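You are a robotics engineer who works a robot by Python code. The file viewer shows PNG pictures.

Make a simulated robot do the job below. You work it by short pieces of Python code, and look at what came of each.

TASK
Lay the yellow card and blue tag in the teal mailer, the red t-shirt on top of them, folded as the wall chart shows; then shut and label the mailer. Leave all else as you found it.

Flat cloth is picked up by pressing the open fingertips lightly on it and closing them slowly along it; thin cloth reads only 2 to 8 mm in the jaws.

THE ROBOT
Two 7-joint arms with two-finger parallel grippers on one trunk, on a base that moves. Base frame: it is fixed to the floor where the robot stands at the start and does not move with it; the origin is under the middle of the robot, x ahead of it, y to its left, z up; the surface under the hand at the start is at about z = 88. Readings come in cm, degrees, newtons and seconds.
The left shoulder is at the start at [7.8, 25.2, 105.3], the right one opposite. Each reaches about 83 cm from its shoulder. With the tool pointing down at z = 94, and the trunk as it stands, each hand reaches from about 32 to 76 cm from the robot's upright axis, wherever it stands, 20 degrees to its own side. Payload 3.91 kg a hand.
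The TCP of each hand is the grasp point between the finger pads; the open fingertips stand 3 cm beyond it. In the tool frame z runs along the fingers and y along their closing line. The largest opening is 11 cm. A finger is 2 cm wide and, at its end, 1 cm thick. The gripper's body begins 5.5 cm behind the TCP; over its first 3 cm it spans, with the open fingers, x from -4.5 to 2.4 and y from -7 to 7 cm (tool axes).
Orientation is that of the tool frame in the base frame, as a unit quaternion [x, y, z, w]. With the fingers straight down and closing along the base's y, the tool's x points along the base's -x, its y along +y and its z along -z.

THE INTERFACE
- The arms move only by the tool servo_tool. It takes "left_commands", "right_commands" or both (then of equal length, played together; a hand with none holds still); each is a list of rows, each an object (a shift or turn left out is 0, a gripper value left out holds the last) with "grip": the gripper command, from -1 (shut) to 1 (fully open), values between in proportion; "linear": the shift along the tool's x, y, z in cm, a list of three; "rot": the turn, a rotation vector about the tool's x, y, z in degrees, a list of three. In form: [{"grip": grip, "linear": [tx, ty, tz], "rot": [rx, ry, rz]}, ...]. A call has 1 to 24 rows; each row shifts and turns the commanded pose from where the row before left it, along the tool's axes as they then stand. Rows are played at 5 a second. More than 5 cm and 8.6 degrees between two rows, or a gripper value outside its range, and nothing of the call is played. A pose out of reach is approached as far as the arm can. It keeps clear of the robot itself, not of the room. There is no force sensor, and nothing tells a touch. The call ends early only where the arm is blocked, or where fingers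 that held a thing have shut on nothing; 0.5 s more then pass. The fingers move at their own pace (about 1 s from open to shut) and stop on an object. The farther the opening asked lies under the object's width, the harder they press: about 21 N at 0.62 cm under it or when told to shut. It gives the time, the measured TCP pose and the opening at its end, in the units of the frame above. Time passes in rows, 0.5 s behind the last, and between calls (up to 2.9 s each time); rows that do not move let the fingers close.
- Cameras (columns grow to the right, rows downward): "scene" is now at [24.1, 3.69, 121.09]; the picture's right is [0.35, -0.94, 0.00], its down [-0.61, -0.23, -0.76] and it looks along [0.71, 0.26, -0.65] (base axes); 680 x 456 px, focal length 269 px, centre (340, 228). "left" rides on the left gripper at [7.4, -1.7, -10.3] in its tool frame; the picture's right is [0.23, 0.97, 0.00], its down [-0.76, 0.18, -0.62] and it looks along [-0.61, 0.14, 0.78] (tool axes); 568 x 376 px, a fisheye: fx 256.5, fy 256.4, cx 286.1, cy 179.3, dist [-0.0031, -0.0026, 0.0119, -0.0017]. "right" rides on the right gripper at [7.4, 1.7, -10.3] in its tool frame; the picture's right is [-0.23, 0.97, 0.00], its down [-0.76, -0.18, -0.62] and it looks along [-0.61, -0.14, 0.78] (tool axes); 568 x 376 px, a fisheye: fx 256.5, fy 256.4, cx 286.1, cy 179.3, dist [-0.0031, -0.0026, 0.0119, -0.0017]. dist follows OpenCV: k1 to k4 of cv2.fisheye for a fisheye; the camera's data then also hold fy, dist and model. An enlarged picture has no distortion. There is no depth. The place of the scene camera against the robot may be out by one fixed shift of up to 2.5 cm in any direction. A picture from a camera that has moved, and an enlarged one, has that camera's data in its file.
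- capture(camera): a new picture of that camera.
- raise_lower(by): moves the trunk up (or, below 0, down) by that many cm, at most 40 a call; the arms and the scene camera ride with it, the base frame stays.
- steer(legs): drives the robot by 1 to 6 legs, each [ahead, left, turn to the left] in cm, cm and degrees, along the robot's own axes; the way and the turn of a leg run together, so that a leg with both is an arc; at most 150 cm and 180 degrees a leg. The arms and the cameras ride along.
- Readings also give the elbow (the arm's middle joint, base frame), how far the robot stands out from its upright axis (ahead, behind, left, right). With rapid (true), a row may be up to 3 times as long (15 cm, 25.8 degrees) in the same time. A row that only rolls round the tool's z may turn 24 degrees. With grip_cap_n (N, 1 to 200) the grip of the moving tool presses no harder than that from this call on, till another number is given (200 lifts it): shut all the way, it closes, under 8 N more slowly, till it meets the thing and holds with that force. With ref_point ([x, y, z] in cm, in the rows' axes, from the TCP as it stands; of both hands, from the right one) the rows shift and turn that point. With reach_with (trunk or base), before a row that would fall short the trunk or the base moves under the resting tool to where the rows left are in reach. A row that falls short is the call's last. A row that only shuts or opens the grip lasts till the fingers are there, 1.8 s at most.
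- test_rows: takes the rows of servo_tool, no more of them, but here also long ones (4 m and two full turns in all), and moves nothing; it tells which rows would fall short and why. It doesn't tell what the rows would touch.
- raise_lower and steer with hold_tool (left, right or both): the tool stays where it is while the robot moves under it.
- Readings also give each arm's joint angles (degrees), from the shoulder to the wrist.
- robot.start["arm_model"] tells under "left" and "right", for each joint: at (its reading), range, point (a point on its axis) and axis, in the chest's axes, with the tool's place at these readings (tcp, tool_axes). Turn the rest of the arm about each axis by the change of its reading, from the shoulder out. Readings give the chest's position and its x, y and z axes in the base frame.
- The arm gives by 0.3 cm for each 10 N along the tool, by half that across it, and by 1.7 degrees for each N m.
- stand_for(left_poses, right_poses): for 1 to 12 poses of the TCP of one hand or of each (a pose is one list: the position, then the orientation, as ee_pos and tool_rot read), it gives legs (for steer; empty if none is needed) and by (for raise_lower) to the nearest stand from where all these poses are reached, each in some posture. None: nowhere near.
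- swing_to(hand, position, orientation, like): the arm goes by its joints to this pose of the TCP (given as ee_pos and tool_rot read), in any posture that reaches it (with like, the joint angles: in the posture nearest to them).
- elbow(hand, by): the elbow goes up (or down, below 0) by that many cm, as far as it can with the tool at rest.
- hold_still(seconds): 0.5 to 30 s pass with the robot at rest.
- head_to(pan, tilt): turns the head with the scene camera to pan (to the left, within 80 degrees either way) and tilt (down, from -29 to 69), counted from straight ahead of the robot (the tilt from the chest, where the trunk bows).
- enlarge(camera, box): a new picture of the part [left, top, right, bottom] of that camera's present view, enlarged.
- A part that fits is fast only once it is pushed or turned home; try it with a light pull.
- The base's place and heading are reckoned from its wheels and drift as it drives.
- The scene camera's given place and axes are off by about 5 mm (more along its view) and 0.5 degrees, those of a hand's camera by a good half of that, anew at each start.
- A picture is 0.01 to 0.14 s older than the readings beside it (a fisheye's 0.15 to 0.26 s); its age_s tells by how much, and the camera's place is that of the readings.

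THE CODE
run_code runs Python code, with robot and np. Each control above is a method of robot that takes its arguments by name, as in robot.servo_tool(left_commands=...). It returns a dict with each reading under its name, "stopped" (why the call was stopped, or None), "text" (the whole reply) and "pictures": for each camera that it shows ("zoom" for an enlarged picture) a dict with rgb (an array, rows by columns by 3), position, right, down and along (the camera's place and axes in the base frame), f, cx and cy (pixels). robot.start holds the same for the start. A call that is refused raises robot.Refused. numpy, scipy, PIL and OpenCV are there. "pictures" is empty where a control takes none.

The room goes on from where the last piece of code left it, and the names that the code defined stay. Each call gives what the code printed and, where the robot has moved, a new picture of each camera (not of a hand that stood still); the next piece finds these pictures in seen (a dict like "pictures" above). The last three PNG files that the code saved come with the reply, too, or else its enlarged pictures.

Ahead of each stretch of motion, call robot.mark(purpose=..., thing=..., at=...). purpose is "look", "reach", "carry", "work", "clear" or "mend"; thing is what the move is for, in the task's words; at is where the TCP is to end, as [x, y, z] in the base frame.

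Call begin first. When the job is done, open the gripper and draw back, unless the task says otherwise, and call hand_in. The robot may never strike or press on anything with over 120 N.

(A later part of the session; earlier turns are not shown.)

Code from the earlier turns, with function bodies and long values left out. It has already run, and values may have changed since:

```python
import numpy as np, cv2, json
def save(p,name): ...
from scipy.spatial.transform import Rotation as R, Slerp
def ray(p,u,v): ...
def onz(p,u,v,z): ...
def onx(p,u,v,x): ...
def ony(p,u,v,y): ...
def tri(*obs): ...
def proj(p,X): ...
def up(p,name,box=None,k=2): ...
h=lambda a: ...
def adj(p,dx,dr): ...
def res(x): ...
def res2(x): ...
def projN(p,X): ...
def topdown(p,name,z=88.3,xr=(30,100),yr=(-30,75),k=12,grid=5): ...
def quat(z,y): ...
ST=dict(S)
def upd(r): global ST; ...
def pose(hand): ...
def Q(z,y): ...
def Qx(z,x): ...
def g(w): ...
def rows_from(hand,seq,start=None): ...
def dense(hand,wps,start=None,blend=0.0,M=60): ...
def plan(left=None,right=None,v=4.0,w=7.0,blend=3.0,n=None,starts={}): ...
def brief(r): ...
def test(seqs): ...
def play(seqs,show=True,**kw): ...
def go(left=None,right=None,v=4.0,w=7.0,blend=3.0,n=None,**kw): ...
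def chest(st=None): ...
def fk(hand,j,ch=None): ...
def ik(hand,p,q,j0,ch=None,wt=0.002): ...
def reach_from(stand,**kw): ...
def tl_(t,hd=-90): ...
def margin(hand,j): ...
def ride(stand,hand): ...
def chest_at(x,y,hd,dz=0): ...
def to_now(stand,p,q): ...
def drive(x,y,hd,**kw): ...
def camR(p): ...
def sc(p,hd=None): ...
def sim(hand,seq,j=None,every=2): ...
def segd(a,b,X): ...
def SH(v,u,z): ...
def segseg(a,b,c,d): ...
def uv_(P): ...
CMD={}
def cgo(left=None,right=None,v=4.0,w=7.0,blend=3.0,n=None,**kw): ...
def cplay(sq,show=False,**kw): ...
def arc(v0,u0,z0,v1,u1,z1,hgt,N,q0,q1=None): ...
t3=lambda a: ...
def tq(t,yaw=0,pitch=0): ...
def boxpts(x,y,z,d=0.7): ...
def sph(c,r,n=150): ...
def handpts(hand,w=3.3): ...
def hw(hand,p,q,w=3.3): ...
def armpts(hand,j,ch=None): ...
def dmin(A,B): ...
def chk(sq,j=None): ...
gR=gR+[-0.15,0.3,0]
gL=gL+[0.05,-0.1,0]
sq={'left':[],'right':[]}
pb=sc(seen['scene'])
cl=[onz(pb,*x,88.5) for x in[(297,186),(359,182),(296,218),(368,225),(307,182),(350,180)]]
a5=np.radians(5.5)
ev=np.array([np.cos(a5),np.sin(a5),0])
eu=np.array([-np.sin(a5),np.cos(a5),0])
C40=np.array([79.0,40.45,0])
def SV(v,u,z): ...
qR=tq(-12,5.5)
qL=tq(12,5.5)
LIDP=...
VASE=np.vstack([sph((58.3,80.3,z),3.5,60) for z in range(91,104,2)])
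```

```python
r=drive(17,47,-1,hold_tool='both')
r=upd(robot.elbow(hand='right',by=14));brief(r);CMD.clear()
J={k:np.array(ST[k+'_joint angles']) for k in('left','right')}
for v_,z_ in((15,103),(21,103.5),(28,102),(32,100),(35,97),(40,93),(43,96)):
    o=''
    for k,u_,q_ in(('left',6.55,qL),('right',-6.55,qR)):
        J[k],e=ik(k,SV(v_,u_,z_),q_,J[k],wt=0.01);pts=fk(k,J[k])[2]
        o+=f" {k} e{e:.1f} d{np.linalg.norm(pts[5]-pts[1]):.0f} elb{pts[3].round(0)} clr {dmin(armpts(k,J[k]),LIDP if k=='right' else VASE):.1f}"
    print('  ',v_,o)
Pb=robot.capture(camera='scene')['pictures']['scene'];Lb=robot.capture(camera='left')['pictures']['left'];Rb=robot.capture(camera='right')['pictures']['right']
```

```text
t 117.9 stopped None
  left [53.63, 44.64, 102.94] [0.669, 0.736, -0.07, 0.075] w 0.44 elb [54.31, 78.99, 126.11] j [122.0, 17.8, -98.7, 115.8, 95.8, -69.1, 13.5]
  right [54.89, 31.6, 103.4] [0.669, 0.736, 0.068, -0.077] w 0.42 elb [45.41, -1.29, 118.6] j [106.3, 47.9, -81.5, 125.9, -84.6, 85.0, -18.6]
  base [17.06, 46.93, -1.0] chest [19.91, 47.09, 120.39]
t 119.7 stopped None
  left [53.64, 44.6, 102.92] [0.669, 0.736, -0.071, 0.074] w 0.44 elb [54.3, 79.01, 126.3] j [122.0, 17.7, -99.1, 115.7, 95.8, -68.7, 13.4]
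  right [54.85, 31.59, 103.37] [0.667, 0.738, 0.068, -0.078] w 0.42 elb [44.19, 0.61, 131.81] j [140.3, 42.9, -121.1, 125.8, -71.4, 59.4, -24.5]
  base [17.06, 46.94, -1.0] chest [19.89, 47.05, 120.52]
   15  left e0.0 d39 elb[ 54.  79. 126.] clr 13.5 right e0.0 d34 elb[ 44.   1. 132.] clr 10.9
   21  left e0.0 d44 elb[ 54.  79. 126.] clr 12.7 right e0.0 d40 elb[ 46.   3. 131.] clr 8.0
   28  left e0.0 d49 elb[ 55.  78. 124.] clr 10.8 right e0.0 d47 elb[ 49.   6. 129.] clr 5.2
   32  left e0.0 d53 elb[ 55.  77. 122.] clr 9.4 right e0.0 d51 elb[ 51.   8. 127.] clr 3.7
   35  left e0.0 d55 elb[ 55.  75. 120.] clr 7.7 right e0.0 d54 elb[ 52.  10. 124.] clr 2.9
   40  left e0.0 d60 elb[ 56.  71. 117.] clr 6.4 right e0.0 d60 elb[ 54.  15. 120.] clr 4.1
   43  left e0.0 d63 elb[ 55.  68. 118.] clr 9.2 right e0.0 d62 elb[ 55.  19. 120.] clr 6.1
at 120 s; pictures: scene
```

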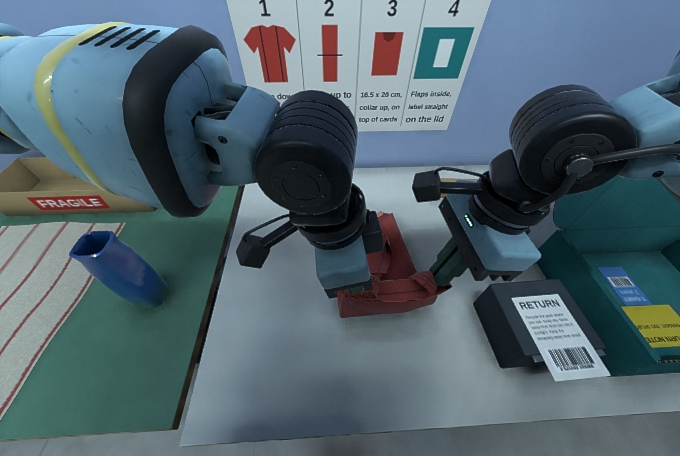

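```python
print('L',[onz(Lb,*x,88.4) for x in[(481,108),(421,186),(304,40)]],'R',[onz(Rb,*x,88.7) for x in[(493,91),(320,126)]])
robot.mark(purpose='work',thing='red t-shirt, hem up to the collar',at=[float(a) for a in SV(39.5,-6.55,93.3)])
sq=plan(left=[(SV(22,6.55,103.5),qL),(SV(30,6.55,101),qL),(SV(39.3,6.55,93.0),qL)],right=[(SV(22,-6.55,103.9),qR),(SV(30,-6.55,101.4),qR),(SV(39.3,-6.55,93.4),qR)],v=2.2)
test(sq);r=cplay(sq,show=True)
Pb=robot.capture(camera='scene')['pictures']['scene'];Lb=robot.capture(camera='left')['pictures']['left'];Rb=robot.capture(camera='right')['pictures']['right']
Zs=sc(robot.enlarge(camera='scene',box=[310,185,450,305])['pictures']['zoom']);save(Zs,'a.png')
up(Lb,'b.png');up(Rb,'c.png')
```

```text
L [array([76.62, 48.49, 88.4 ]), array([78.66, 33.11, 88.4 ]), array([54.12, 46.35, 88.4 ])] R [array([79.56, 33.09, 88.7 ]), array([57.5 , 29.63, 88.7 ])]
TEST 14 rows: every row is in reach
 left at [77.68 46.91 93.07] err [0.   0.01 0.07] 0.4 w 0.46 | right at [78.91 33.67 93.47] err [-0.02 -0.19  0.07] 0.4 w 0.44 |
t 123.1 stopped None
  left [77.68, 46.91, 93.07] [0.671, 0.734, -0.068, 0.077] w 0.46 elb [55.51, 72.02, 116.91] j [105.8, 5.8, -99.0, 54.6, 99.1, -70.3, -36.7]
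  right [78.91, 33.67, 93.47] [0.671, 0.734, 0.069, -0.076] w 0.44 elb [53.9, 14.49, 120.59] j [113.6, 16.3, -114.8, 57.4, -62.6, 66.4, -62.3]
  base [17.06, 46.94, -1.0] chest [19.87, 47.06, 120.44]
at 125 s; pictures: scene, right, left, a.png, b.png, c.png
```

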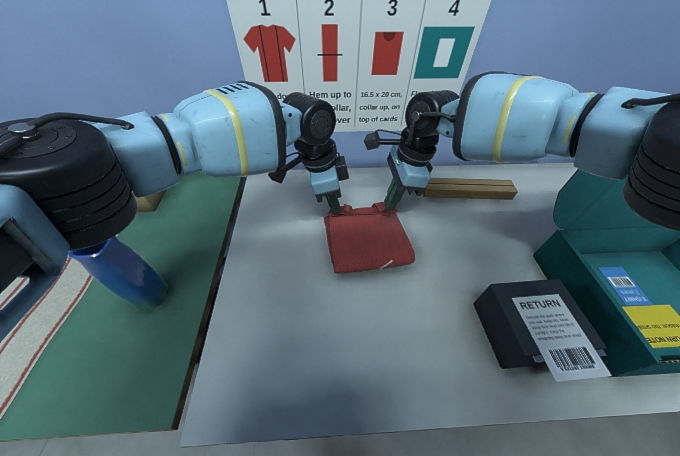

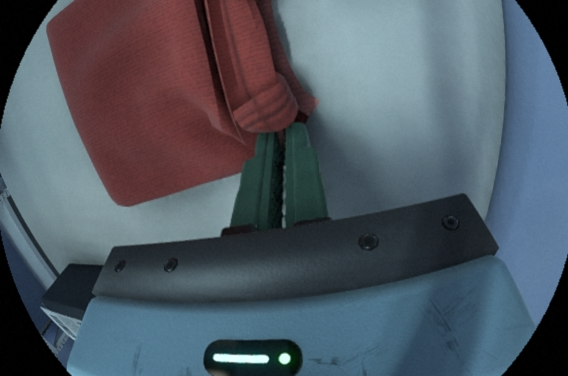

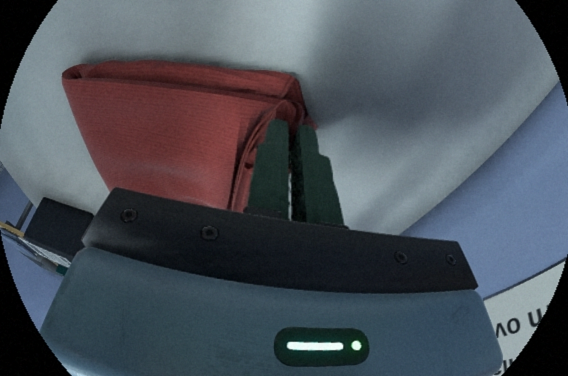

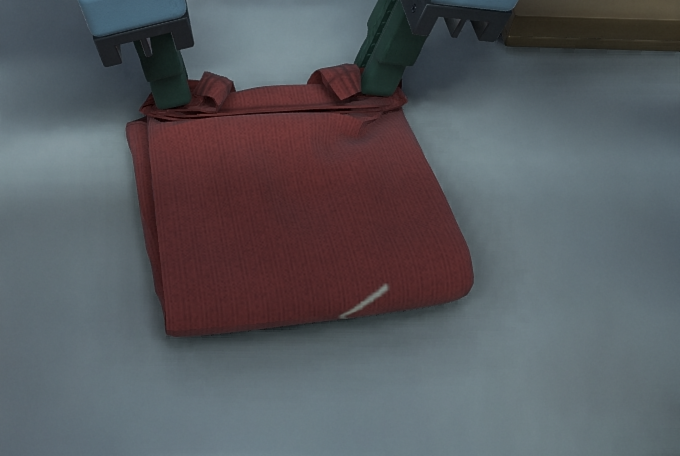

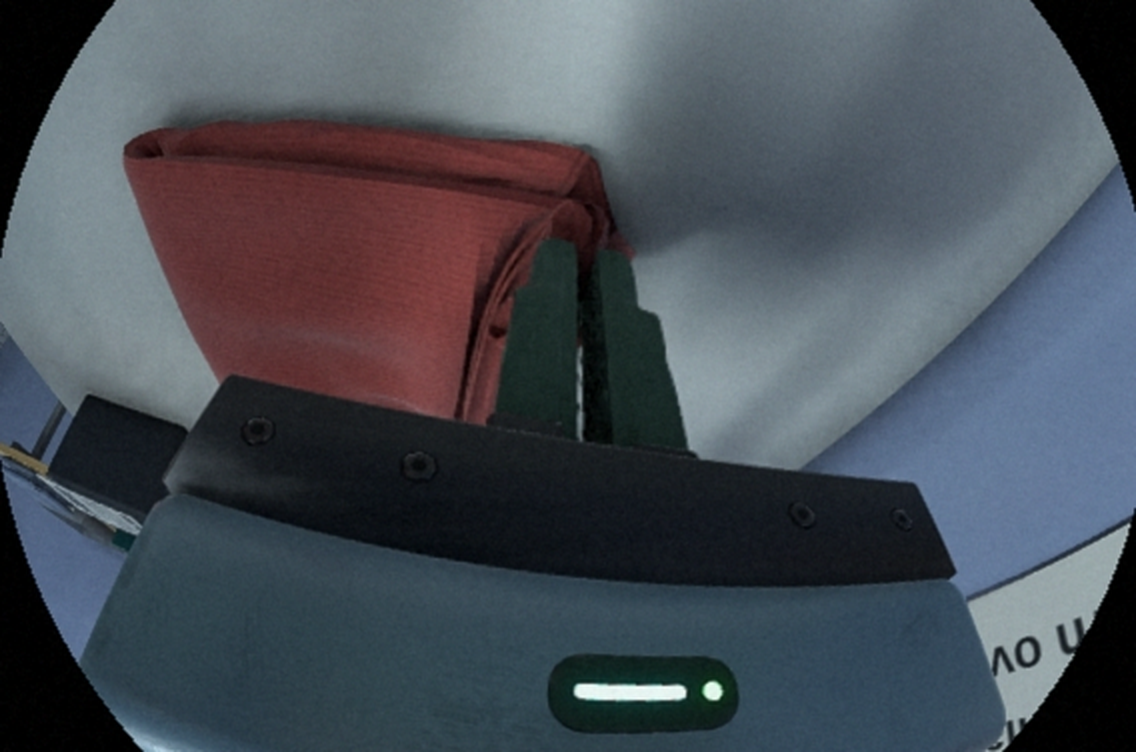

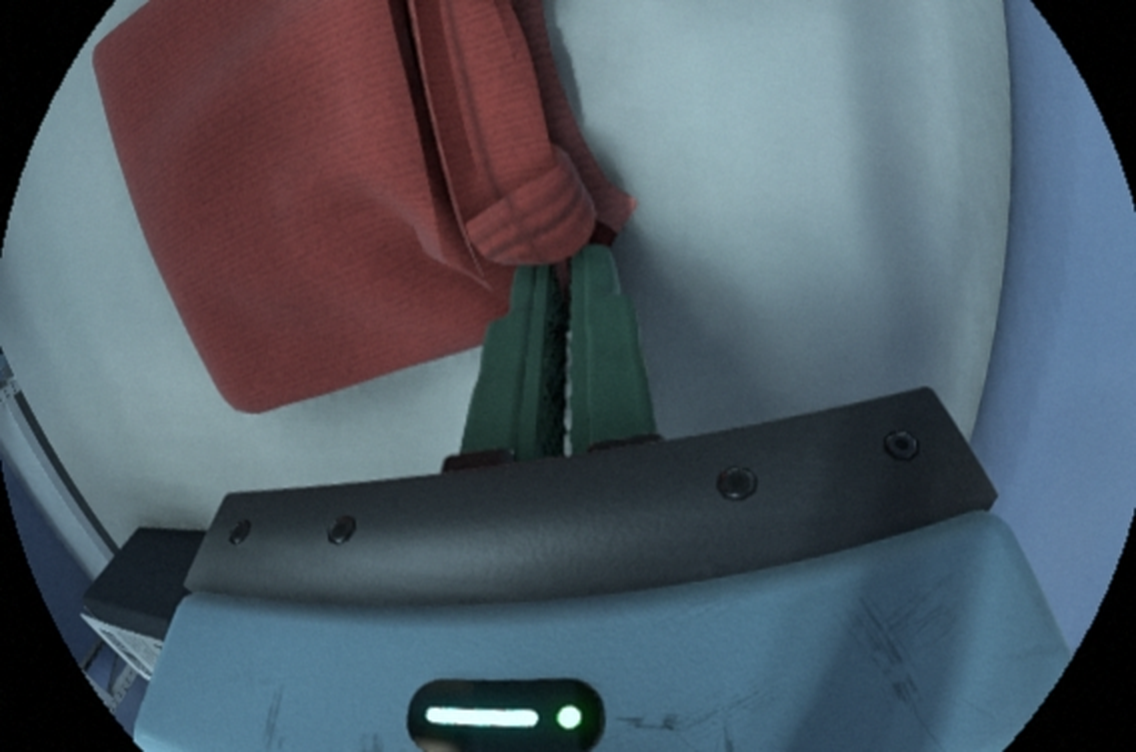

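```python
def sv(P): d=np.array(P)-C40;return np.array([d@ev+40,d@eu,P[2]]).round(2)
print('nose L corner',sv(tri((Zs,166,333),(Lb,*h((124,155))))[0]),sv(tri((Zs,166,333),(Rb,*h((93,58))))[0]),'nose R',sv(tri((Zs,470,292),(Rb,*h((240,412))))[0]))
for z in (89.0,89.5):print(z,[sv(onz(Zs,*x,z)) for x in[(167,335),(470,295),(126,124),(147,122),(405,112)]])
print('L',[sv(onz(Lb,*h(x),z)) for x,z in[((124,155),89),((590,147),88.5),((633,258),88.3),((260,120),88.5)]])
print('R',[sv(onz(Rb,*h(x),z)) for x,z in[((93,58),89.4),((225,400),89.4),((260,413),89.4),((636,202),88.7)]])
```

```text
nose L corner [23.6   8.2  89.77] [23.31  8.18 90.16] nose R [24.25 -7.96 89.96]
89.0 [array([23.92,  8.15, 89.  ]), array([24.56, -7.87, 89.  ]), array([38.58,  9.06, 89.  ]), array([38.61,  7.8 , 89.  ]), array([37.76, -7.82, 89.  ])]
89.5 [array([23.63,  8.18, 89.5 ]), array([24.25, -7.66, 89.5 ]), array([38.12,  9.08, 89.5 ]), array([38.15,  7.83, 89.5 ]), array([37.31, -7.62, 89.5 ])]
L [array([22.7 ,  7.66, 89.  ]), array([39.01,  9.42, 88.5 ]), array([41.39,  5.68, 88.3 ]), array([28.83,  8.89, 88.5 ])]
R [array([22.37,  8.58, 89.4 ]), array([22.9 , -7.91, 89.4 ]), array([24.64, -8.88, 89.4 ]), array([41.67, -4.52, 88.7 ])]
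at 125 s; pictures: none, as the robot has not moved
```

```python
r=cgo(left=[(SV(39.3,7.6,92.9),qL)],right=[(SV(39.3,-5.8,93.3),qR)],n=2)
robot.mark(purpose='clear',thing='red t-shirt, hem',at=[float(a) for a in SV(39,-5.8,97)])
r=cgo(left=[(None,None,g(3.0))],right=[(None,None,g(3.0))],n=2)
robot.mark(purpose='reach',thing='red t-shirt, at the fold',at=[float(a) for a in SV(26,-5.5,92.5)])
qL2=tq(14,4);qR2=tq(-12,4)
r=cgo(left=[(SV(39,7.6,97.5),qL),(SV(32,6.5,98.5),qL2),(SV(25.3,6.0,96.5),qL2)],right=[(SV(39,-5.8,97.9),qR),(SV(32,-5.6,98.9),qR2),(SV(26.1,-5.6,96.9),qR2)],v=3,blend=2)
Pb=robot.capture(camera='scene')['pictures']['scene'];Lb=robot.capture(camera='left')['pictures']['left'];Rb=robot.capture(camera='right')['pictures']['right']
Zs=sc(robot.enlarge(camera='scene',box=[310,185,450,305])['pictures']['zoom']);save(Zs,'a.png')
topdown(Rb,'b.png',z=89.7,xr=(55,85),yr=(25,55),k=30)
topdown(Lb,'c.png',z=89.3,xr=(55,85),yr=(25,55),k=30)
```

```text
left at [77.53 47.89 93.  ] err [-0.04 -0.06  0.1 ] 0.3 w 0.46 | right at [78.89 34.47 93.39] err [ 0.03 -0.14  0.09] 0.4 w 0.42 |
 left at [77.54 47.93 93.  ] err [-0.03 -0.02  0.1 ] 0.2 w 2.96 | right at [78.9  34.46 93.4 ] err [ 0.04 -0.15  0.1 ] 0.4 w 3.03 |
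 left at [63.76 45.03 96.54] err [-0.03  0.02  0.04] 0.2 w 2.96 | right at [65.71 33.46 96.91] err [ 0.01 -0.08  0.01] 0.3 w 3.03 |
at 136 s; pictures: scene, right, left, a.png, b.png, c.png
```

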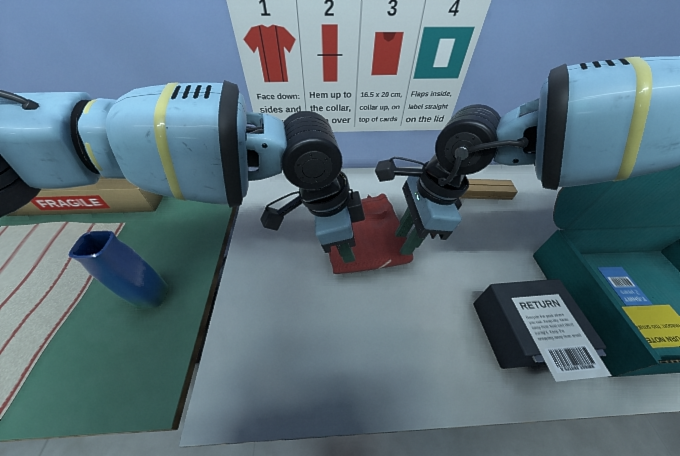

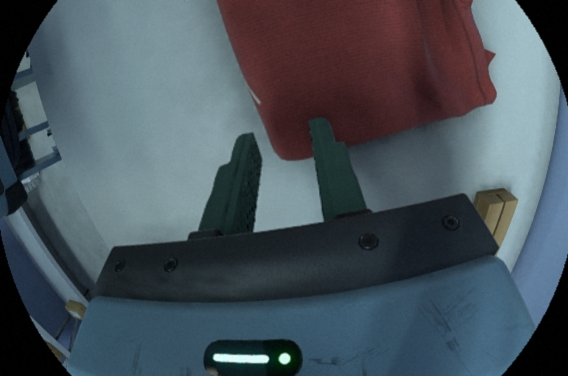

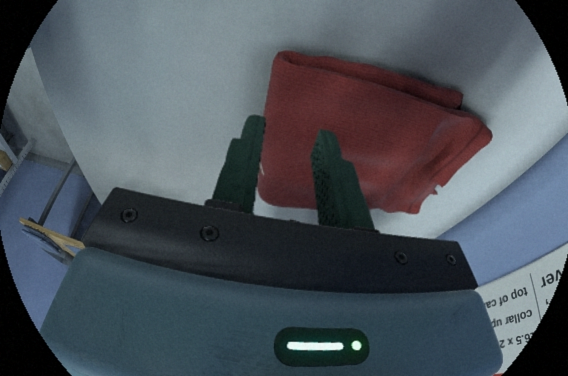

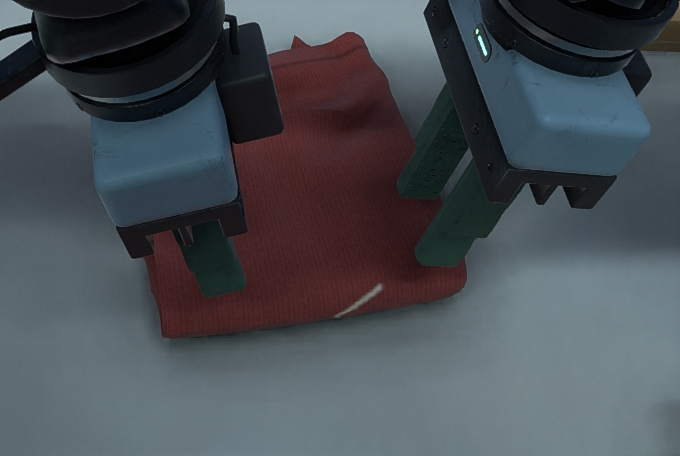

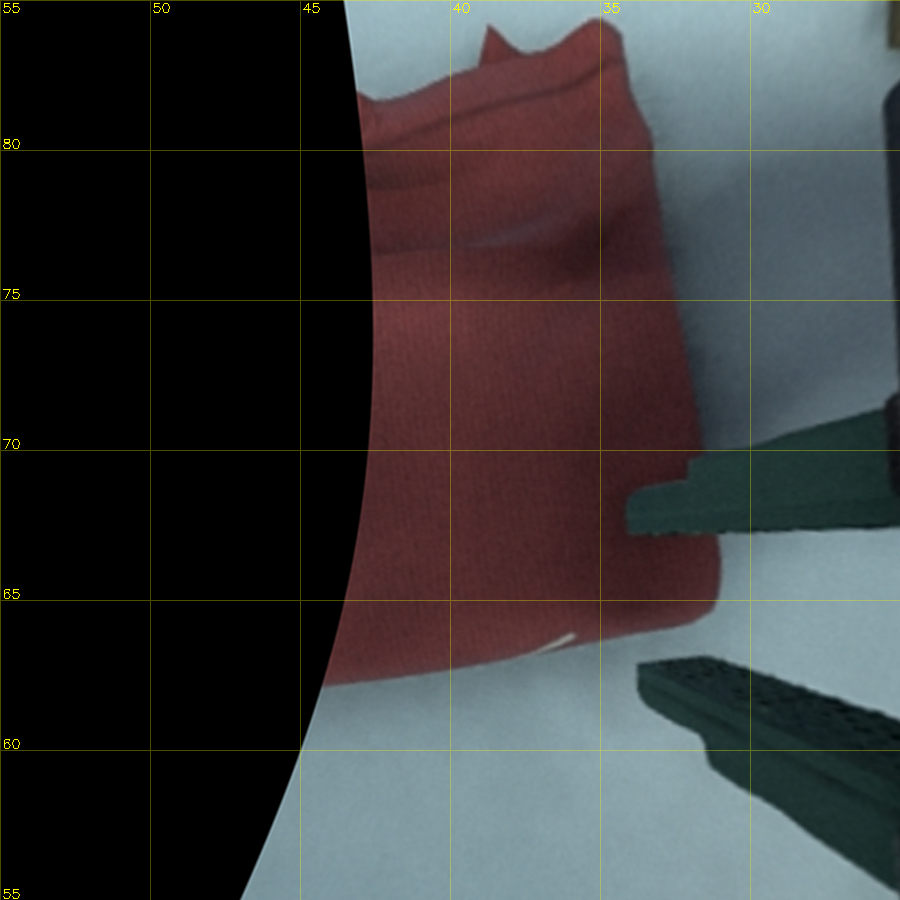

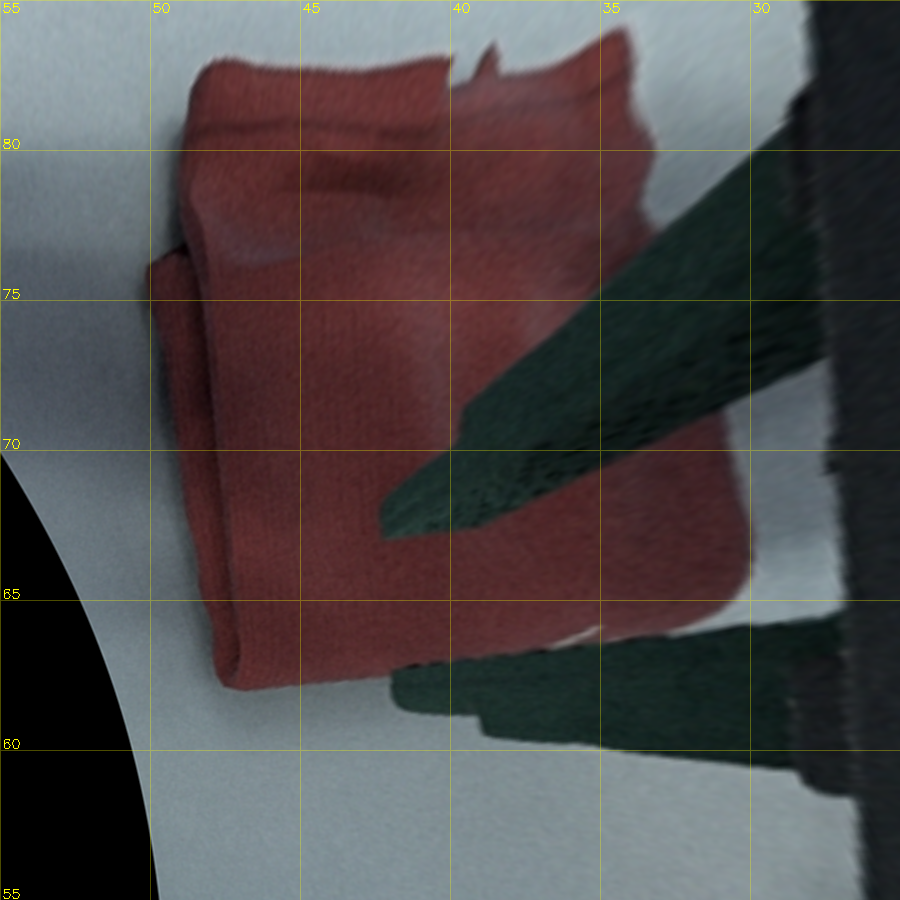

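```python
a7=np.radians(6.5);e7=np.array([np.cos(a7),np.sin(a7),0])
qL2=tq(14,6.5);qR2=tq(-12,6.5)
gL=np.array([64.4,45.3,0]);gR=np.array([65.35,33.6,0])
r=cgo(left=[(gL+[0,0,92.4],qL2,g(3.0))],right=[(gR+[0,0,92.8],qR2,g(3.0))],v=2)
r=cgo(left=[(gL+[0,0,91.9],qL2)],right=[(gR+[0,0,92.3],qR2)],n=1)
ZL=robot.enlarge(camera='left',box=[200,40,400,240])['pictures']['zoom'];ZR=robot.enlarge(camera='right',box=[190,40,390,240])['pictures']['zoom']
Zs=sc(robot.enlarge(camera='scene',box=[315,215,435,295])['pictures']['zoom'])
```

```text
left at [64.35 45.31 92.47] err [-0.05  0.01  0.07] 0.4 w 2.96 | right at [65.42 33.47 92.84] err [ 0.07 -0.13  0.04] 0.6 w 3.03 |
 left at [64.43 45.32 92.01] err [0.03 0.02 0.11] 0.5 w 2.96 | right at [65.43 33.49 92.44] err [ 0.08 -0.11  0.14] 0.6 w 3.03 |
at 139 s; pictures: scene, right, left, 333_zoom.png, 334_zoom.png, 335_zoom.png
```

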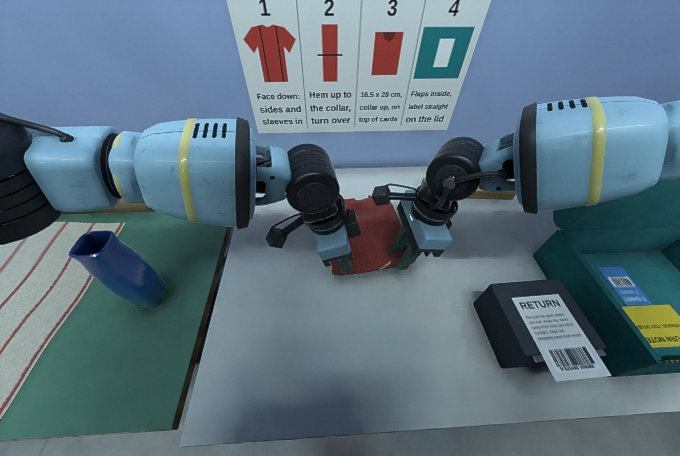

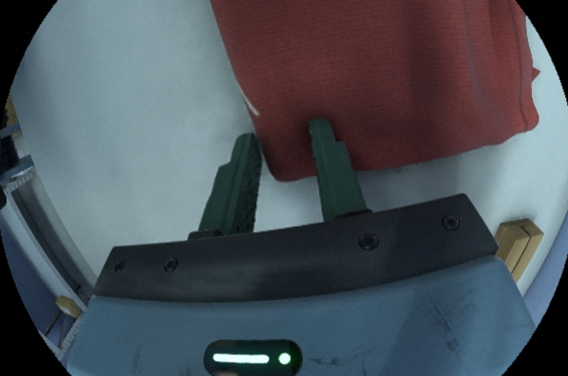

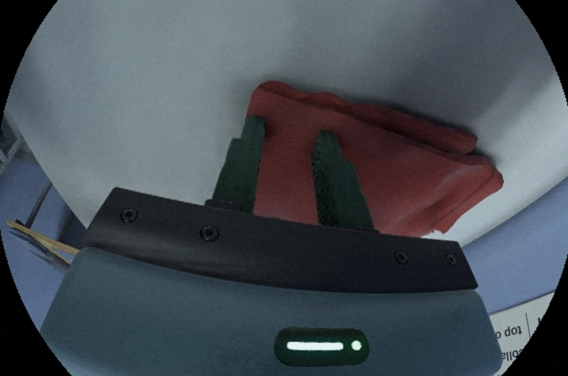

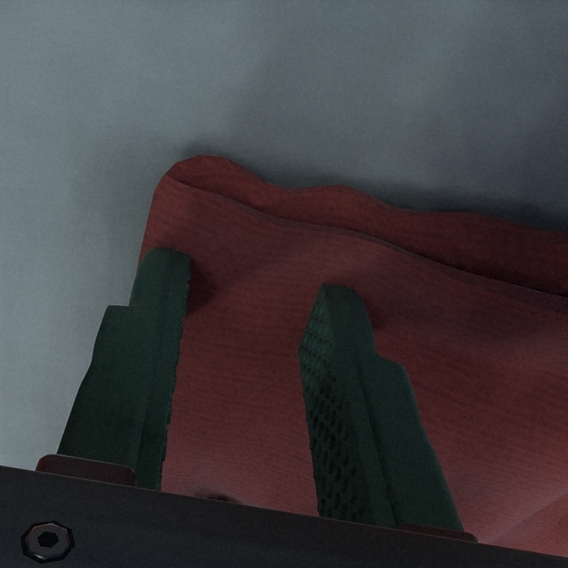

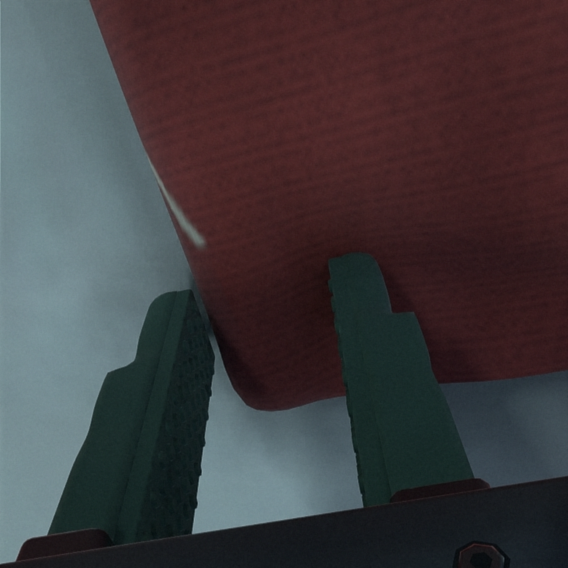

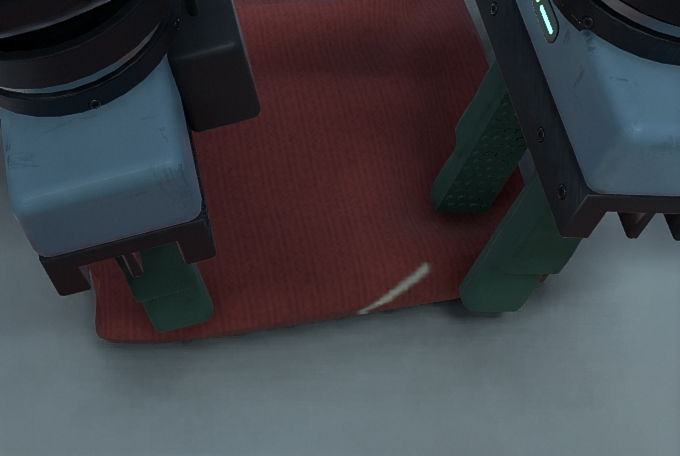

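```python
print(dmin(armpts('right',ST['right_joint angles']),LIDP))
gR=gR+0.75*e7
r=cplay({'right':[(gR-0.75*e7+[0,0,93.5],qR2,None),(gR+[0,0,93.7],qR2,None),(gR+[0,0,93.0],qR2,None),(gR+[0,0,92.3],qR2,None)]})
ZR=robot.enlarge(camera='right',box=[190,40,390,240])['pictures']['zoom']
sq={'left':[],'right':[]}
for i,w_ in enumerate([2.6,2.2,1.8,1.4,0.0,0.0,0.0]):
    we=max(w_,0.8)
    sq['left'].append((gL+e7*(3.0-we)/2+[0,0,91.9],qL2,g(w_)))
    sq['right'].append((gR+e7*(3.0-we)/2+[0,0,92.3],qR2,g(w_)))
r=cplay(sq,grip_cap_n=25)
ZL=robot.enlarge(camera='left',box=[190,40,390,240])['pictures']['zoom'];ZR=robot.enlarge(camera='right',box=[180,50,380,250])['pictures']['zoom']
```

```text
3.2990499493735705
 right at [66.1  33.59 92.49] err [ 0.   -0.09  0.19] 0.6 w 3.04 |
 left at [65.45 45.39 92.  ] err [-0.04 -0.03  0.1 ] 0.2 w 0.37 | right at [67.17 33.69 92.45] err [-0.02 -0.12  0.15] 0.6 w 0.53 |
at 146 s; pictures: scene, right, left, 338_zoom.png, 340_zoom.png, 341_zoom.png
```

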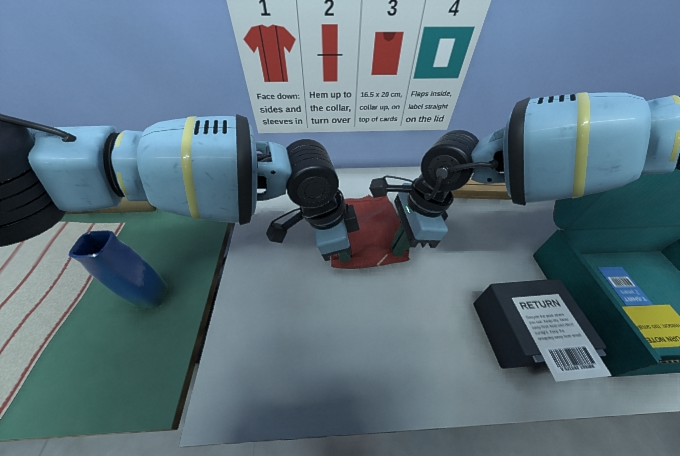

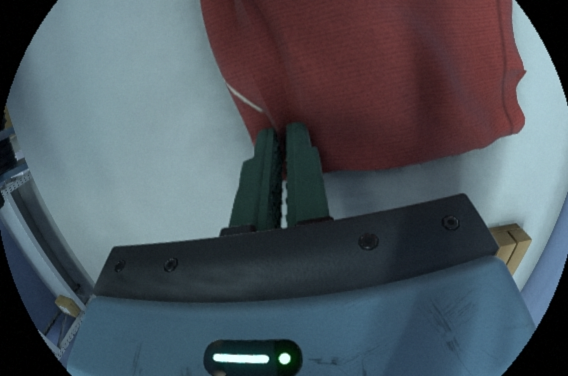

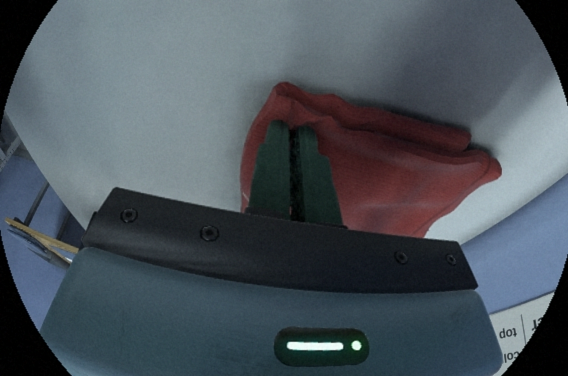

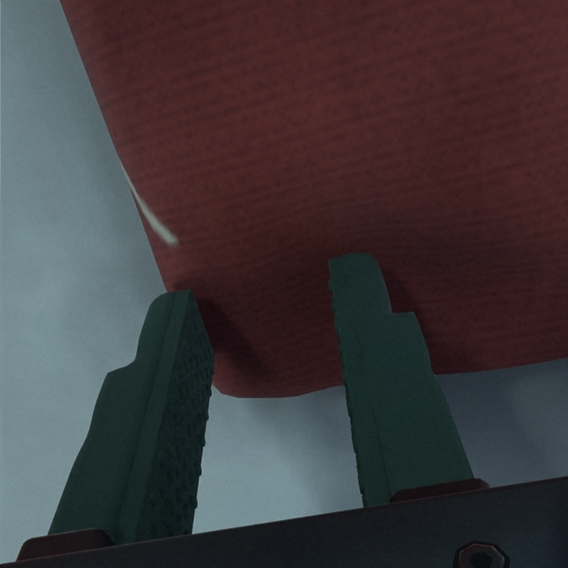

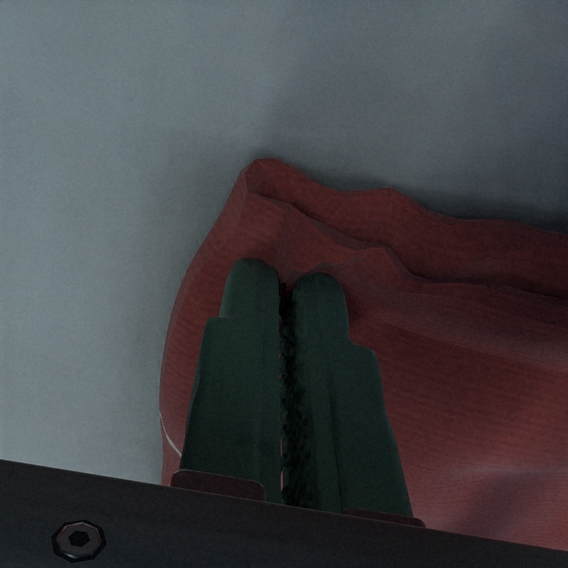

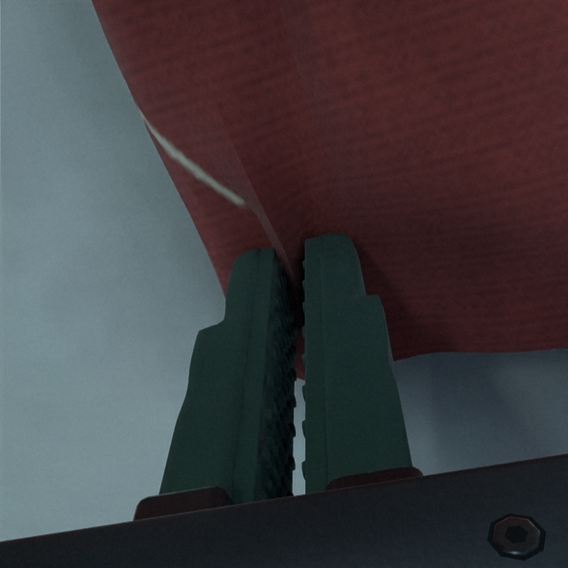

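```python
robot.mark(purpose='carry',thing='red t-shirt, turn over and into the teal mailer',at=[60.8,0,94.5])
pL,pR=CMD['left'][0].copy(),CMD['right'][0].copy()
r=cgo(left=[(pL+[0.5,0,4],qL2),(pL+[2,0.2,12],qL2)],right=[(pR+[0.3,0,4],qR2),(pR+[1.6,0.2,12],qR2)],v=1.5)
if r['left_grip_width']>0.2 and r['right_grip_width']>0.2:
    r=cgo(left=[(pL+[0,0,23],qL2)],right=[(pR+[-0.4,0,23],qR2)],v=2,show=True)
Zs=sc(robot.enlarge(camera='scene',box=[270,100,490,300])['pictures']['zoom'])
```

```text
left at [ 67.45  45.6  103.96] err [-0.04 -0.02  0.06] 0.3 w 0.37 | right at [ 68.87  33.91 104.34] err [ 0.08 -0.1   0.04] 0.5 w 0.26 |
 left at [ 65.46  45.45 114.9 ] err [-0.03  0.03 -0.  ] 0.3 w 0.37 | right at [ 66.83  33.72 115.31] err [ 0.04 -0.09  0.01] 0.5 w 0.26 |
t 150.0 stopped None
  left [65.46, 45.45, 114.9] [0.66, 0.741, -0.08, 0.093] w 0.37 elb [53.41, 78.5, 130.02] j [128.2, 17.0, -91.0, 88.9, 109.6, -80.7, -10.0]
  right [66.83, 33.72, 115.31] [0.665, 0.739, 0.069, -0.078] w 0.26 elb [46.9, 6.61, 134.89] j [142.4, 31.0, -112.0, 92.2, -54.3, 76.9, -43.6]
  base [17.06, 46.94, -1.0] chest [19.91, 47.08, 120.42]
at 150 s; pictures: scene, right, left, 345_zoom.png
```

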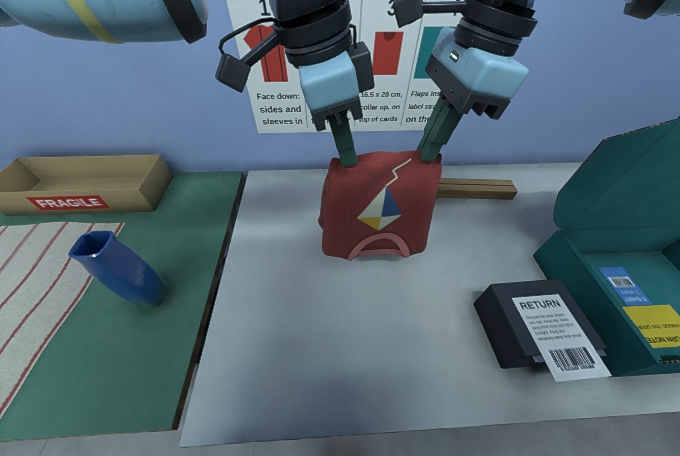

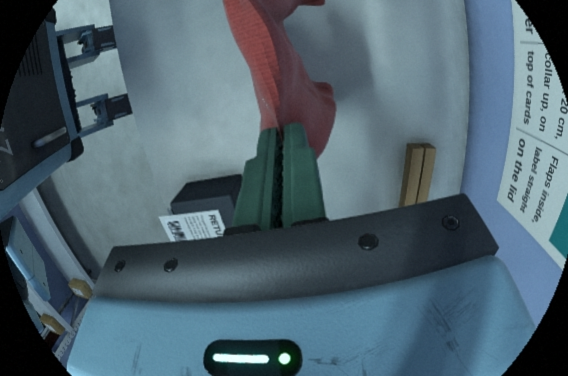

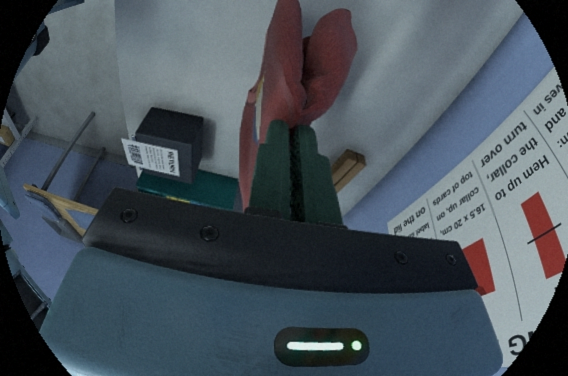

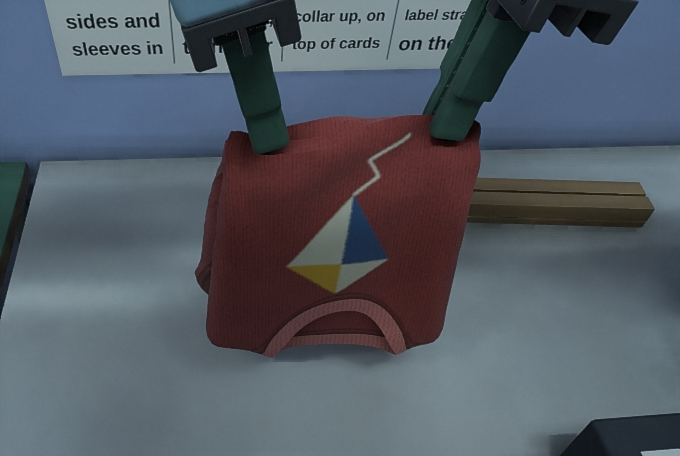

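```python
Lb=seen['left'];Rb=seen['right']
ZL=robot.enlarge(camera='left',box=[200,0,400,200])['pictures']['zoom'];ZR=robot.enlarge(camera='right',box=[190,0,390,200])['pictures']['zoom']
for uv in[(270,358),(400,354),(210,345),(440,340),(232,132),(479,124)]:print(onx(Zs,*uv,65.5))
```

```text
[65.5  44.03 89.61]
[65.5  32.71 89.99]
[65.5  49.18 91.66]
[65.5  29.7  92.01]
[ 65.5   47.16 112.93]
[ 65.5   32.83 113.43]
at 153 s; pictures: 347_zoom.png, 348_zoom.png
```

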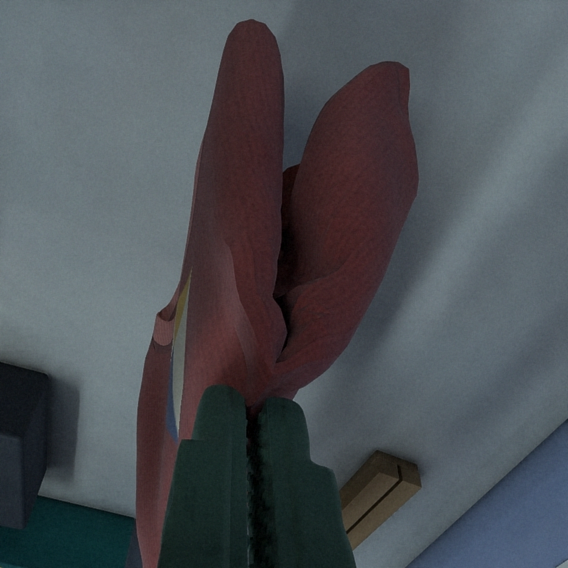

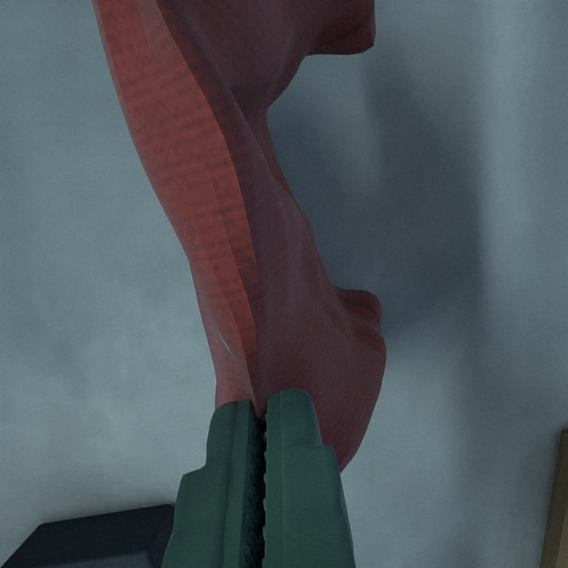

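```python
print('shoulder L',tri((ZL,250,20),(Zs,210,345)))
print('hem L',tri((ZL,402,65),(ZR,374,40)),tri((ZL,385,62),(Zs,196,275)))
for z in(93,95):print(z,'hemR',onz(ZR,378,297,z),'hem mid',onz(ZR,270,110,z),onz(ZR,305,55,z),'hemL',onz(ZL,402,65,z),'shL',onz(ZL,250,20,z))
print('collar tip',tri((ZL,157,314),(Zs,270,358)),tri((ZL,157,314),(Zs,400,354)))
```

```text
shoulder L (array([63.63, 49.14, 94.25]), [0.09, 0.09])
hem L (array([73.  , 48.32, 83.4 ]), [0.41, 0.41]) (array([68.62, 50.25, 97.  ]), [0.08, 0.08])
93 hemR [71.98 35.05 93.  ] hem mid [67.06 44.32 93.  ] [68.97 46.23 93.  ] hemL [70.21 49.8  93.  ] shL [63.64 48.98 93.  ]
95 hemR [71.75 35.28 95.  ] hem mid [67.12 44.   95.  ] [68.91 45.8  95.  ] hemL [69.71 50.13 95.  ] shL [63.57 49.37 95.  ]
collar tip (array([ 61.01,  42.59, 100.52]), [3.19, 3.19]) (array([63.16, 34.04, 93.03]), [0.36, 0.36])
at 153 s; pictures: none, as the robot has not moved
```

```python
def pair(c,yaw,tl,tr,lean=0,sep=11.6):
    """poses of both hands holding the fold; c = centre of the two TCPs"""
    Rz=R.from_euler('z',yaw,degrees=True);c=np.array(c,float)
    return (c+Rz.apply([0,sep/2,-0.2]),tq(tl,yaw,lean)),(c+Rz.apply([0,-sep/2,0.2]),tq(tr,yaw,lean))
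def pairsep(tl,tr): # TCP distance that keeps the pinches (2.6 cm beyond the TCP) as far apart as now
    return 11.75-2.6*(np.sin(np.radians(14))+np.sin(np.radians(12)))+2.6*(np.sin(np.radians(tl))-np.sin(np.radians(tr)))
def pinchpair(c,yaw,tl,tr,lean=0,ds=0):
    """c = centre of the two pinches"""
    Rz=R.from_euler('z',yaw,degrees=True);c=np.array(c,float);s_=(SEP+ds)/2;o=[]
    for sg,t,dz in((1,tl,-0.2),(-1,tr,0.2)):
        q=tq(t,yaw,lean);o.append((c+Rz.apply([0,sg*s_,dz])-q.apply([0,0,2.6]),q))
    return o
pl_=CMD['left'][0]+CMD['left'][1].apply([0,0,2.6]);pr_=CMD['right'][0]+CMD['right'][1].apply([0,0,2.6]);SEP=np.linalg.norm((pl_-pr_)[:2]);print(SEP,(pl_+pr_)/2,np.degrees(np.arctan2(*(pr_-pl_)[[0,1]]*[1,-1])))
sweep=[(-28,117.5),(-28,112.5),(-21,110),(-14,103.5),(-8,98),(0.3,92)]
for stand in [(4,-8,0),(6,-8,0),(4,-10,0),(6,-10,5),(2,-8,8),(5,-12,0),(3,-10,10)]:
    ch=chest_at(*stand);J={k:np.array(ST[k+'_joint angles']) for k in('left','right')};print(stand)
    sq={'left':[],'right':[]}
    A=pinchpair([66,38,117.5],45,22,-4)
    for k,a in zip(('left','right'),A):sq[k].append((*a,None))
    for y_,z_ in sweep:
        A=pinchpair([55.3,y_,z_],91.5,30,2);o=''
        for k,a in zip(('left','right'),A):
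            sq[k].append((*to_now(stand,*a),None))
            J[k],e=ik(k,*a,J[k],ch,wt=0.01);pts=fk(k,J[k],ch)[2]
            o+=f" {k} e{e:.1f} d{np.linalg.norm(pts[5]-pts[1]):.0f} j{J[k].round(0)} clr {dmin(np.vstack([hw(k,*a,0.4),armpts(k,J[k],ch)]),LIDP):.1f}"
        if y_ in(-28,0.3) and z_!=112.5:print('  ',y_,o)
    test(sq)
```

```text
10.517522460335574 [ 66.15  39.57 112.57] 6.347394366362201
(4, -8, 0)
   -28  left e0.0 d57 j[146. -23. -99.  64. 100. -83.  87.] clr 16.3 right e0.0 d55 j[ 141.   28. -107.   73.  -65.   95. -139.] clr 2.0
   0.3  left e0.0 d36 j[ 131.   15. -130.  122.   57.  -62.  120.] clr 16.2 right e0.0 d61 j[ 113.  -13. -112.   46.  -73.   75. -125.] clr 1.2
TEST 7 rows: left hand would fall short: row 2, 3, 4 (row 2: the arm would meet the robot's body; short by 3.7 cm and 11.0 degrees; another posture of the arm reaches the last pose; with reach_with the robot looks for a place from which the rows are in reach)
(6, -8, 0)
   -28  left e0.0 d56 j[148. -22. -99.  68. 101. -83.  90.] clr 16.3 right e0.0 d53 j[ 142.   31. -106.   80.  -65.   94. -136.] clr 2.0
   0.3  left e0.0 d35 j[ 132.   14. -131.  125.   56.  -62.  124.] clr 16.2 right e0.0 d60 j[ 114.  -10. -112.   54.  -74.   73. -120.] clr 1.2
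TEST 7 rows: left hand would fall short: row 2, 3, 4 (row 2: the arm would meet the robot's body; short by 3.7 cm and 11.0 degrees; another posture of the arm reaches the last pose; with reach_with the robot looks for a place from which the rows are in reach)
(4, -10, 0)
   -28  left e0.0 d56 j[146. -19. -99.  70. 100. -82.  89.] clr 16.3 right e0.0 d55 j[ 140.   26. -106.   73.  -65.   94. -138.] clr 2.0
   0.3  left e0.0 d35 j[ 131.   19. -130.  124.   56.  -62.  118.] clr 16.2 right e0.0 d62 j[ 112.  -18. -112.   39.  -73.   76. -127.] clr 1.2
TEST 7 rows: left hand would fall short: row 2, 3, 4 (row 2: the arm would meet the robot's body; short by 3.5 cm and 11.0 degrees; another posture of the arm reaches the last pose; with reach_with the robot looks for a place from which the rows are in reach)
(6, -10, 5)
   -28  left e0.1 d56 j[144. -23. -93.  69.  96. -85.  89.] clr 16.3 right e0.0 d51 j[ 143.   36. -107.   85.  -66.   95. -131.] clr 2.0
   0.3  left e0.0 d36 j[ 123.   19. -121.  123.   54.  -69.  112.] clr 16.2 right e0.0 d59 j[ 115.   -6. -112.   59.  -75.   73. -115.] clr 1.2
TEST 7 rows: left hand would fall short: row 2, 3, 4 (row 2: the arm would meet the robot's body; short by 5.8 cm and 13.0 degrees; another posture of the arm reaches the last pose; with reach_with the robot looks for a place from which the rows are in reach)
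(2, -8, 8)
   -28  left e3.0 d57 j[138. -23. -90.  66.  88. -79.  83.] clr 16.3 right e0.0 d53 j[ 143.   39. -110.   78.  -67.   96. -137.] clr 2.0
   0.3  left e0.0 d41 j[ 117.   14. -114.  111.   56.  -70.  101.] clr 16.2 right e0.0 d60 j[ 115.   -1. -113.   55.  -74.   73. -121.] clr 1.2
TEST 7 rows: left hand would fall short: row 2, 3, 4 (row 2: the arm would meet the robot's body; short by 9.8 cm and 16.0 degrees; another posture of the arm reaches the last pose; with reach_with the robot looks for a place from which the rows are in reach)
(5, -12, 0)
   -28  left e0.0 d54 j[147. -15. -99.  77.  99. -82.  92.] clr 16.3 right e0.0 d54 j[ 140.   25. -106.   75.  -65.   94. -134.] clr 2.0
   0.3  left e0.0 d34 j[ 131.   23. -131.  128.   53.  -63.  118.] clr 16.2 right e0.0 d63 j[ 111.  -21. -112.   36.  -73.   77. -127.] clr 1.2
TEST 7 rows: left hand would fall short: row 2 (row 2: the arm would meet the robot's body; short by 1.8 cm and 7.0 degrees; another posture of the arm reaches the last pose; with reach_with the robot looks for a place from which the rows are in reach)
right hand would fall short: row 7 (row 7: the arm would meet the robot's body; short by 2.0 cm and 0.0 degrees; no clear posture reaches the last pose from here; it does with the base 10.0 cm ahead and 0.0 to the left; it does with the tool turned by [21.0, -21.0, 1.0] degrees about the base axes; with reach_with the robot looks for a place from which the rows are in reach)
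(3, -10, 10)
   -28  left e2.2 d56 j[140. -23. -90.  68.  90. -80.  84.] clr 16.3 right e0.0 d52 j[ 144.   41. -110.   83.  -67.   96. -132.] clr 2.0
   0.3  left e0.0 d40 j[ 118.   16. -115.  113.   56.  -69.  100.] clr 16.2 right e0.0 d59 j[ 115.   -0. -113.   57.  -74.   73. -117.] clr 1.2
TEST 7 rows: left hand would fall short: row 2, 3, 4 (row 2: the arm would meet the robot's body; short by 7.8 cm and 12.0 degrees; another posture of the arm reaches the last pose; with reach_with the robot looks for a place from which the rows are in reach)
at 153 s; pictures: scene
```

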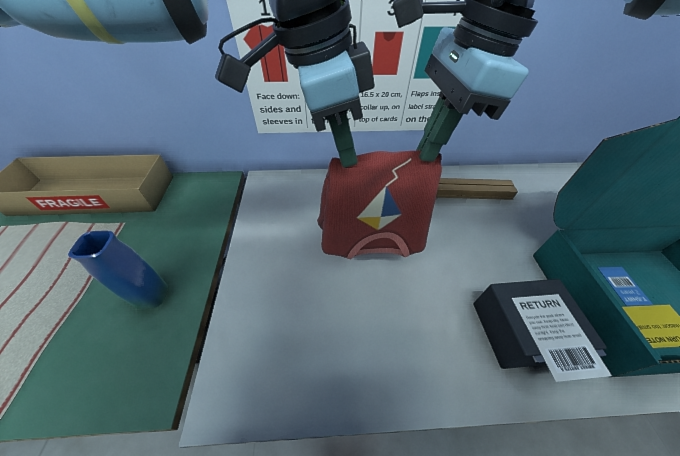

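```python
def pairseq(keys,step=2.5,wstep=5):
    """keys: (x,y,z,yaw,tl,tr); smooth rows for both hands"""
    K=np.array(keys,float);T=[0]
    for a,b in zip(K[:-1],K[1:]):T.append(T[-1]+max(np.linalg.norm(b[:3]-a[:3])/step,(abs(b[3]-a[3])+abs(b[4:]-a[4:]).max()*0.5)/wstep,0.1))
    tot=T[-1];N=int(np.ceil(tot))+2;u=np.arange(1,N+1)/N;a=min(0.5,2/N);vm=1/(1-a)
    s=np.where(u<a,vm*u*u/(2*a),np.where(u>1-a,1-vm*(1-u)**2/(2*a),vm*(u-a/2)))*tot
    sq={'left':[],'right':[]}
    for t in s:
        b=min(1,t,tot-t);tt=t+np.linspace(-b,b,7);k=[np.interp(tt,T,K[:,j]).mean() for j in range(6)]
        for nm,x in zip(('left','right'),pinchpair(k[:3],k[3],k[4],k[5])):sq[nm].append((*x,-1))
    return sq
K0=(66.15,39.57,112.57,6.4,14,-12)
st1=(5,-21,0)
c1=to_now(st1,[55.3,-30,118],R.identity())[0];print(c1)
sq=pairseq([K0,(*c1,91.5-1,28,0)],step=2,wstep=5)
chk(sq);test(sq)
J={k:np.array(ST[k+'_joint angles']) for k in('left','right')}
for i in range(0,len(sq['left']),3):
    J['right'],e=ik('right',*sq['right'][i][:2],J['right'],wt=0.01);print(round(dmin(np.vstack([hw('right',*sq['right'][i][:2],0.4),armpts('right',J['right'])]),LIDP),1),fk('right',J['right'])[2][3].round(0),end=' ')
print()
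for stand,pts in((st1,[(-30,112.5),(-21,110),(-14,103.5)]),((5,-7,0),[(-14,103.5),(-8,98),(0.3,92)])):
    s2={k:[sq[k][9],sq[k][-1]] for k in sq}
    for y_,z_ in pts:
        for k,a in zip(('left','right'),pinchpair([55.3,y_,z_],91.5,29,1)):s2[k].append((*to_now(stand,*a),None))
    test(s2)
```

```text
[ 67.2   37.06 118.  ]
clear [2.2, 2.2, 2.2, 2.1, 2.1, 2.1, 2.1, 2.1, 2.1, 2.1, 2.1, 2.1, 2.0, 2.0, 2.0, 2.0, 2.0, 1.7, 1.0, 0.4, 0.5]
{'left': array([ 149.,   -2., -100.,   91.,  101.,  -80.,   93.]), 'right': array([ 138.,   14., -102.,   66.,  -64.,   97., -131.])}
TEST 21 rows: every row is in reach
12.8 [ 47.   7. 135.] 13.2 [ 48.   8. 135.] 13.5 [ 49.  10. 134.] 13.4 [ 50.  12. 134.] 13.8 [ 50.  14. 134.] 14.3 [ 51.  15. 134.] 14.7 [ 51.  16. 135.] 
TEST 5 rows: every row is in reach
TEST 5 rows: every row is in reach
at 153 s; pictures: scene
```

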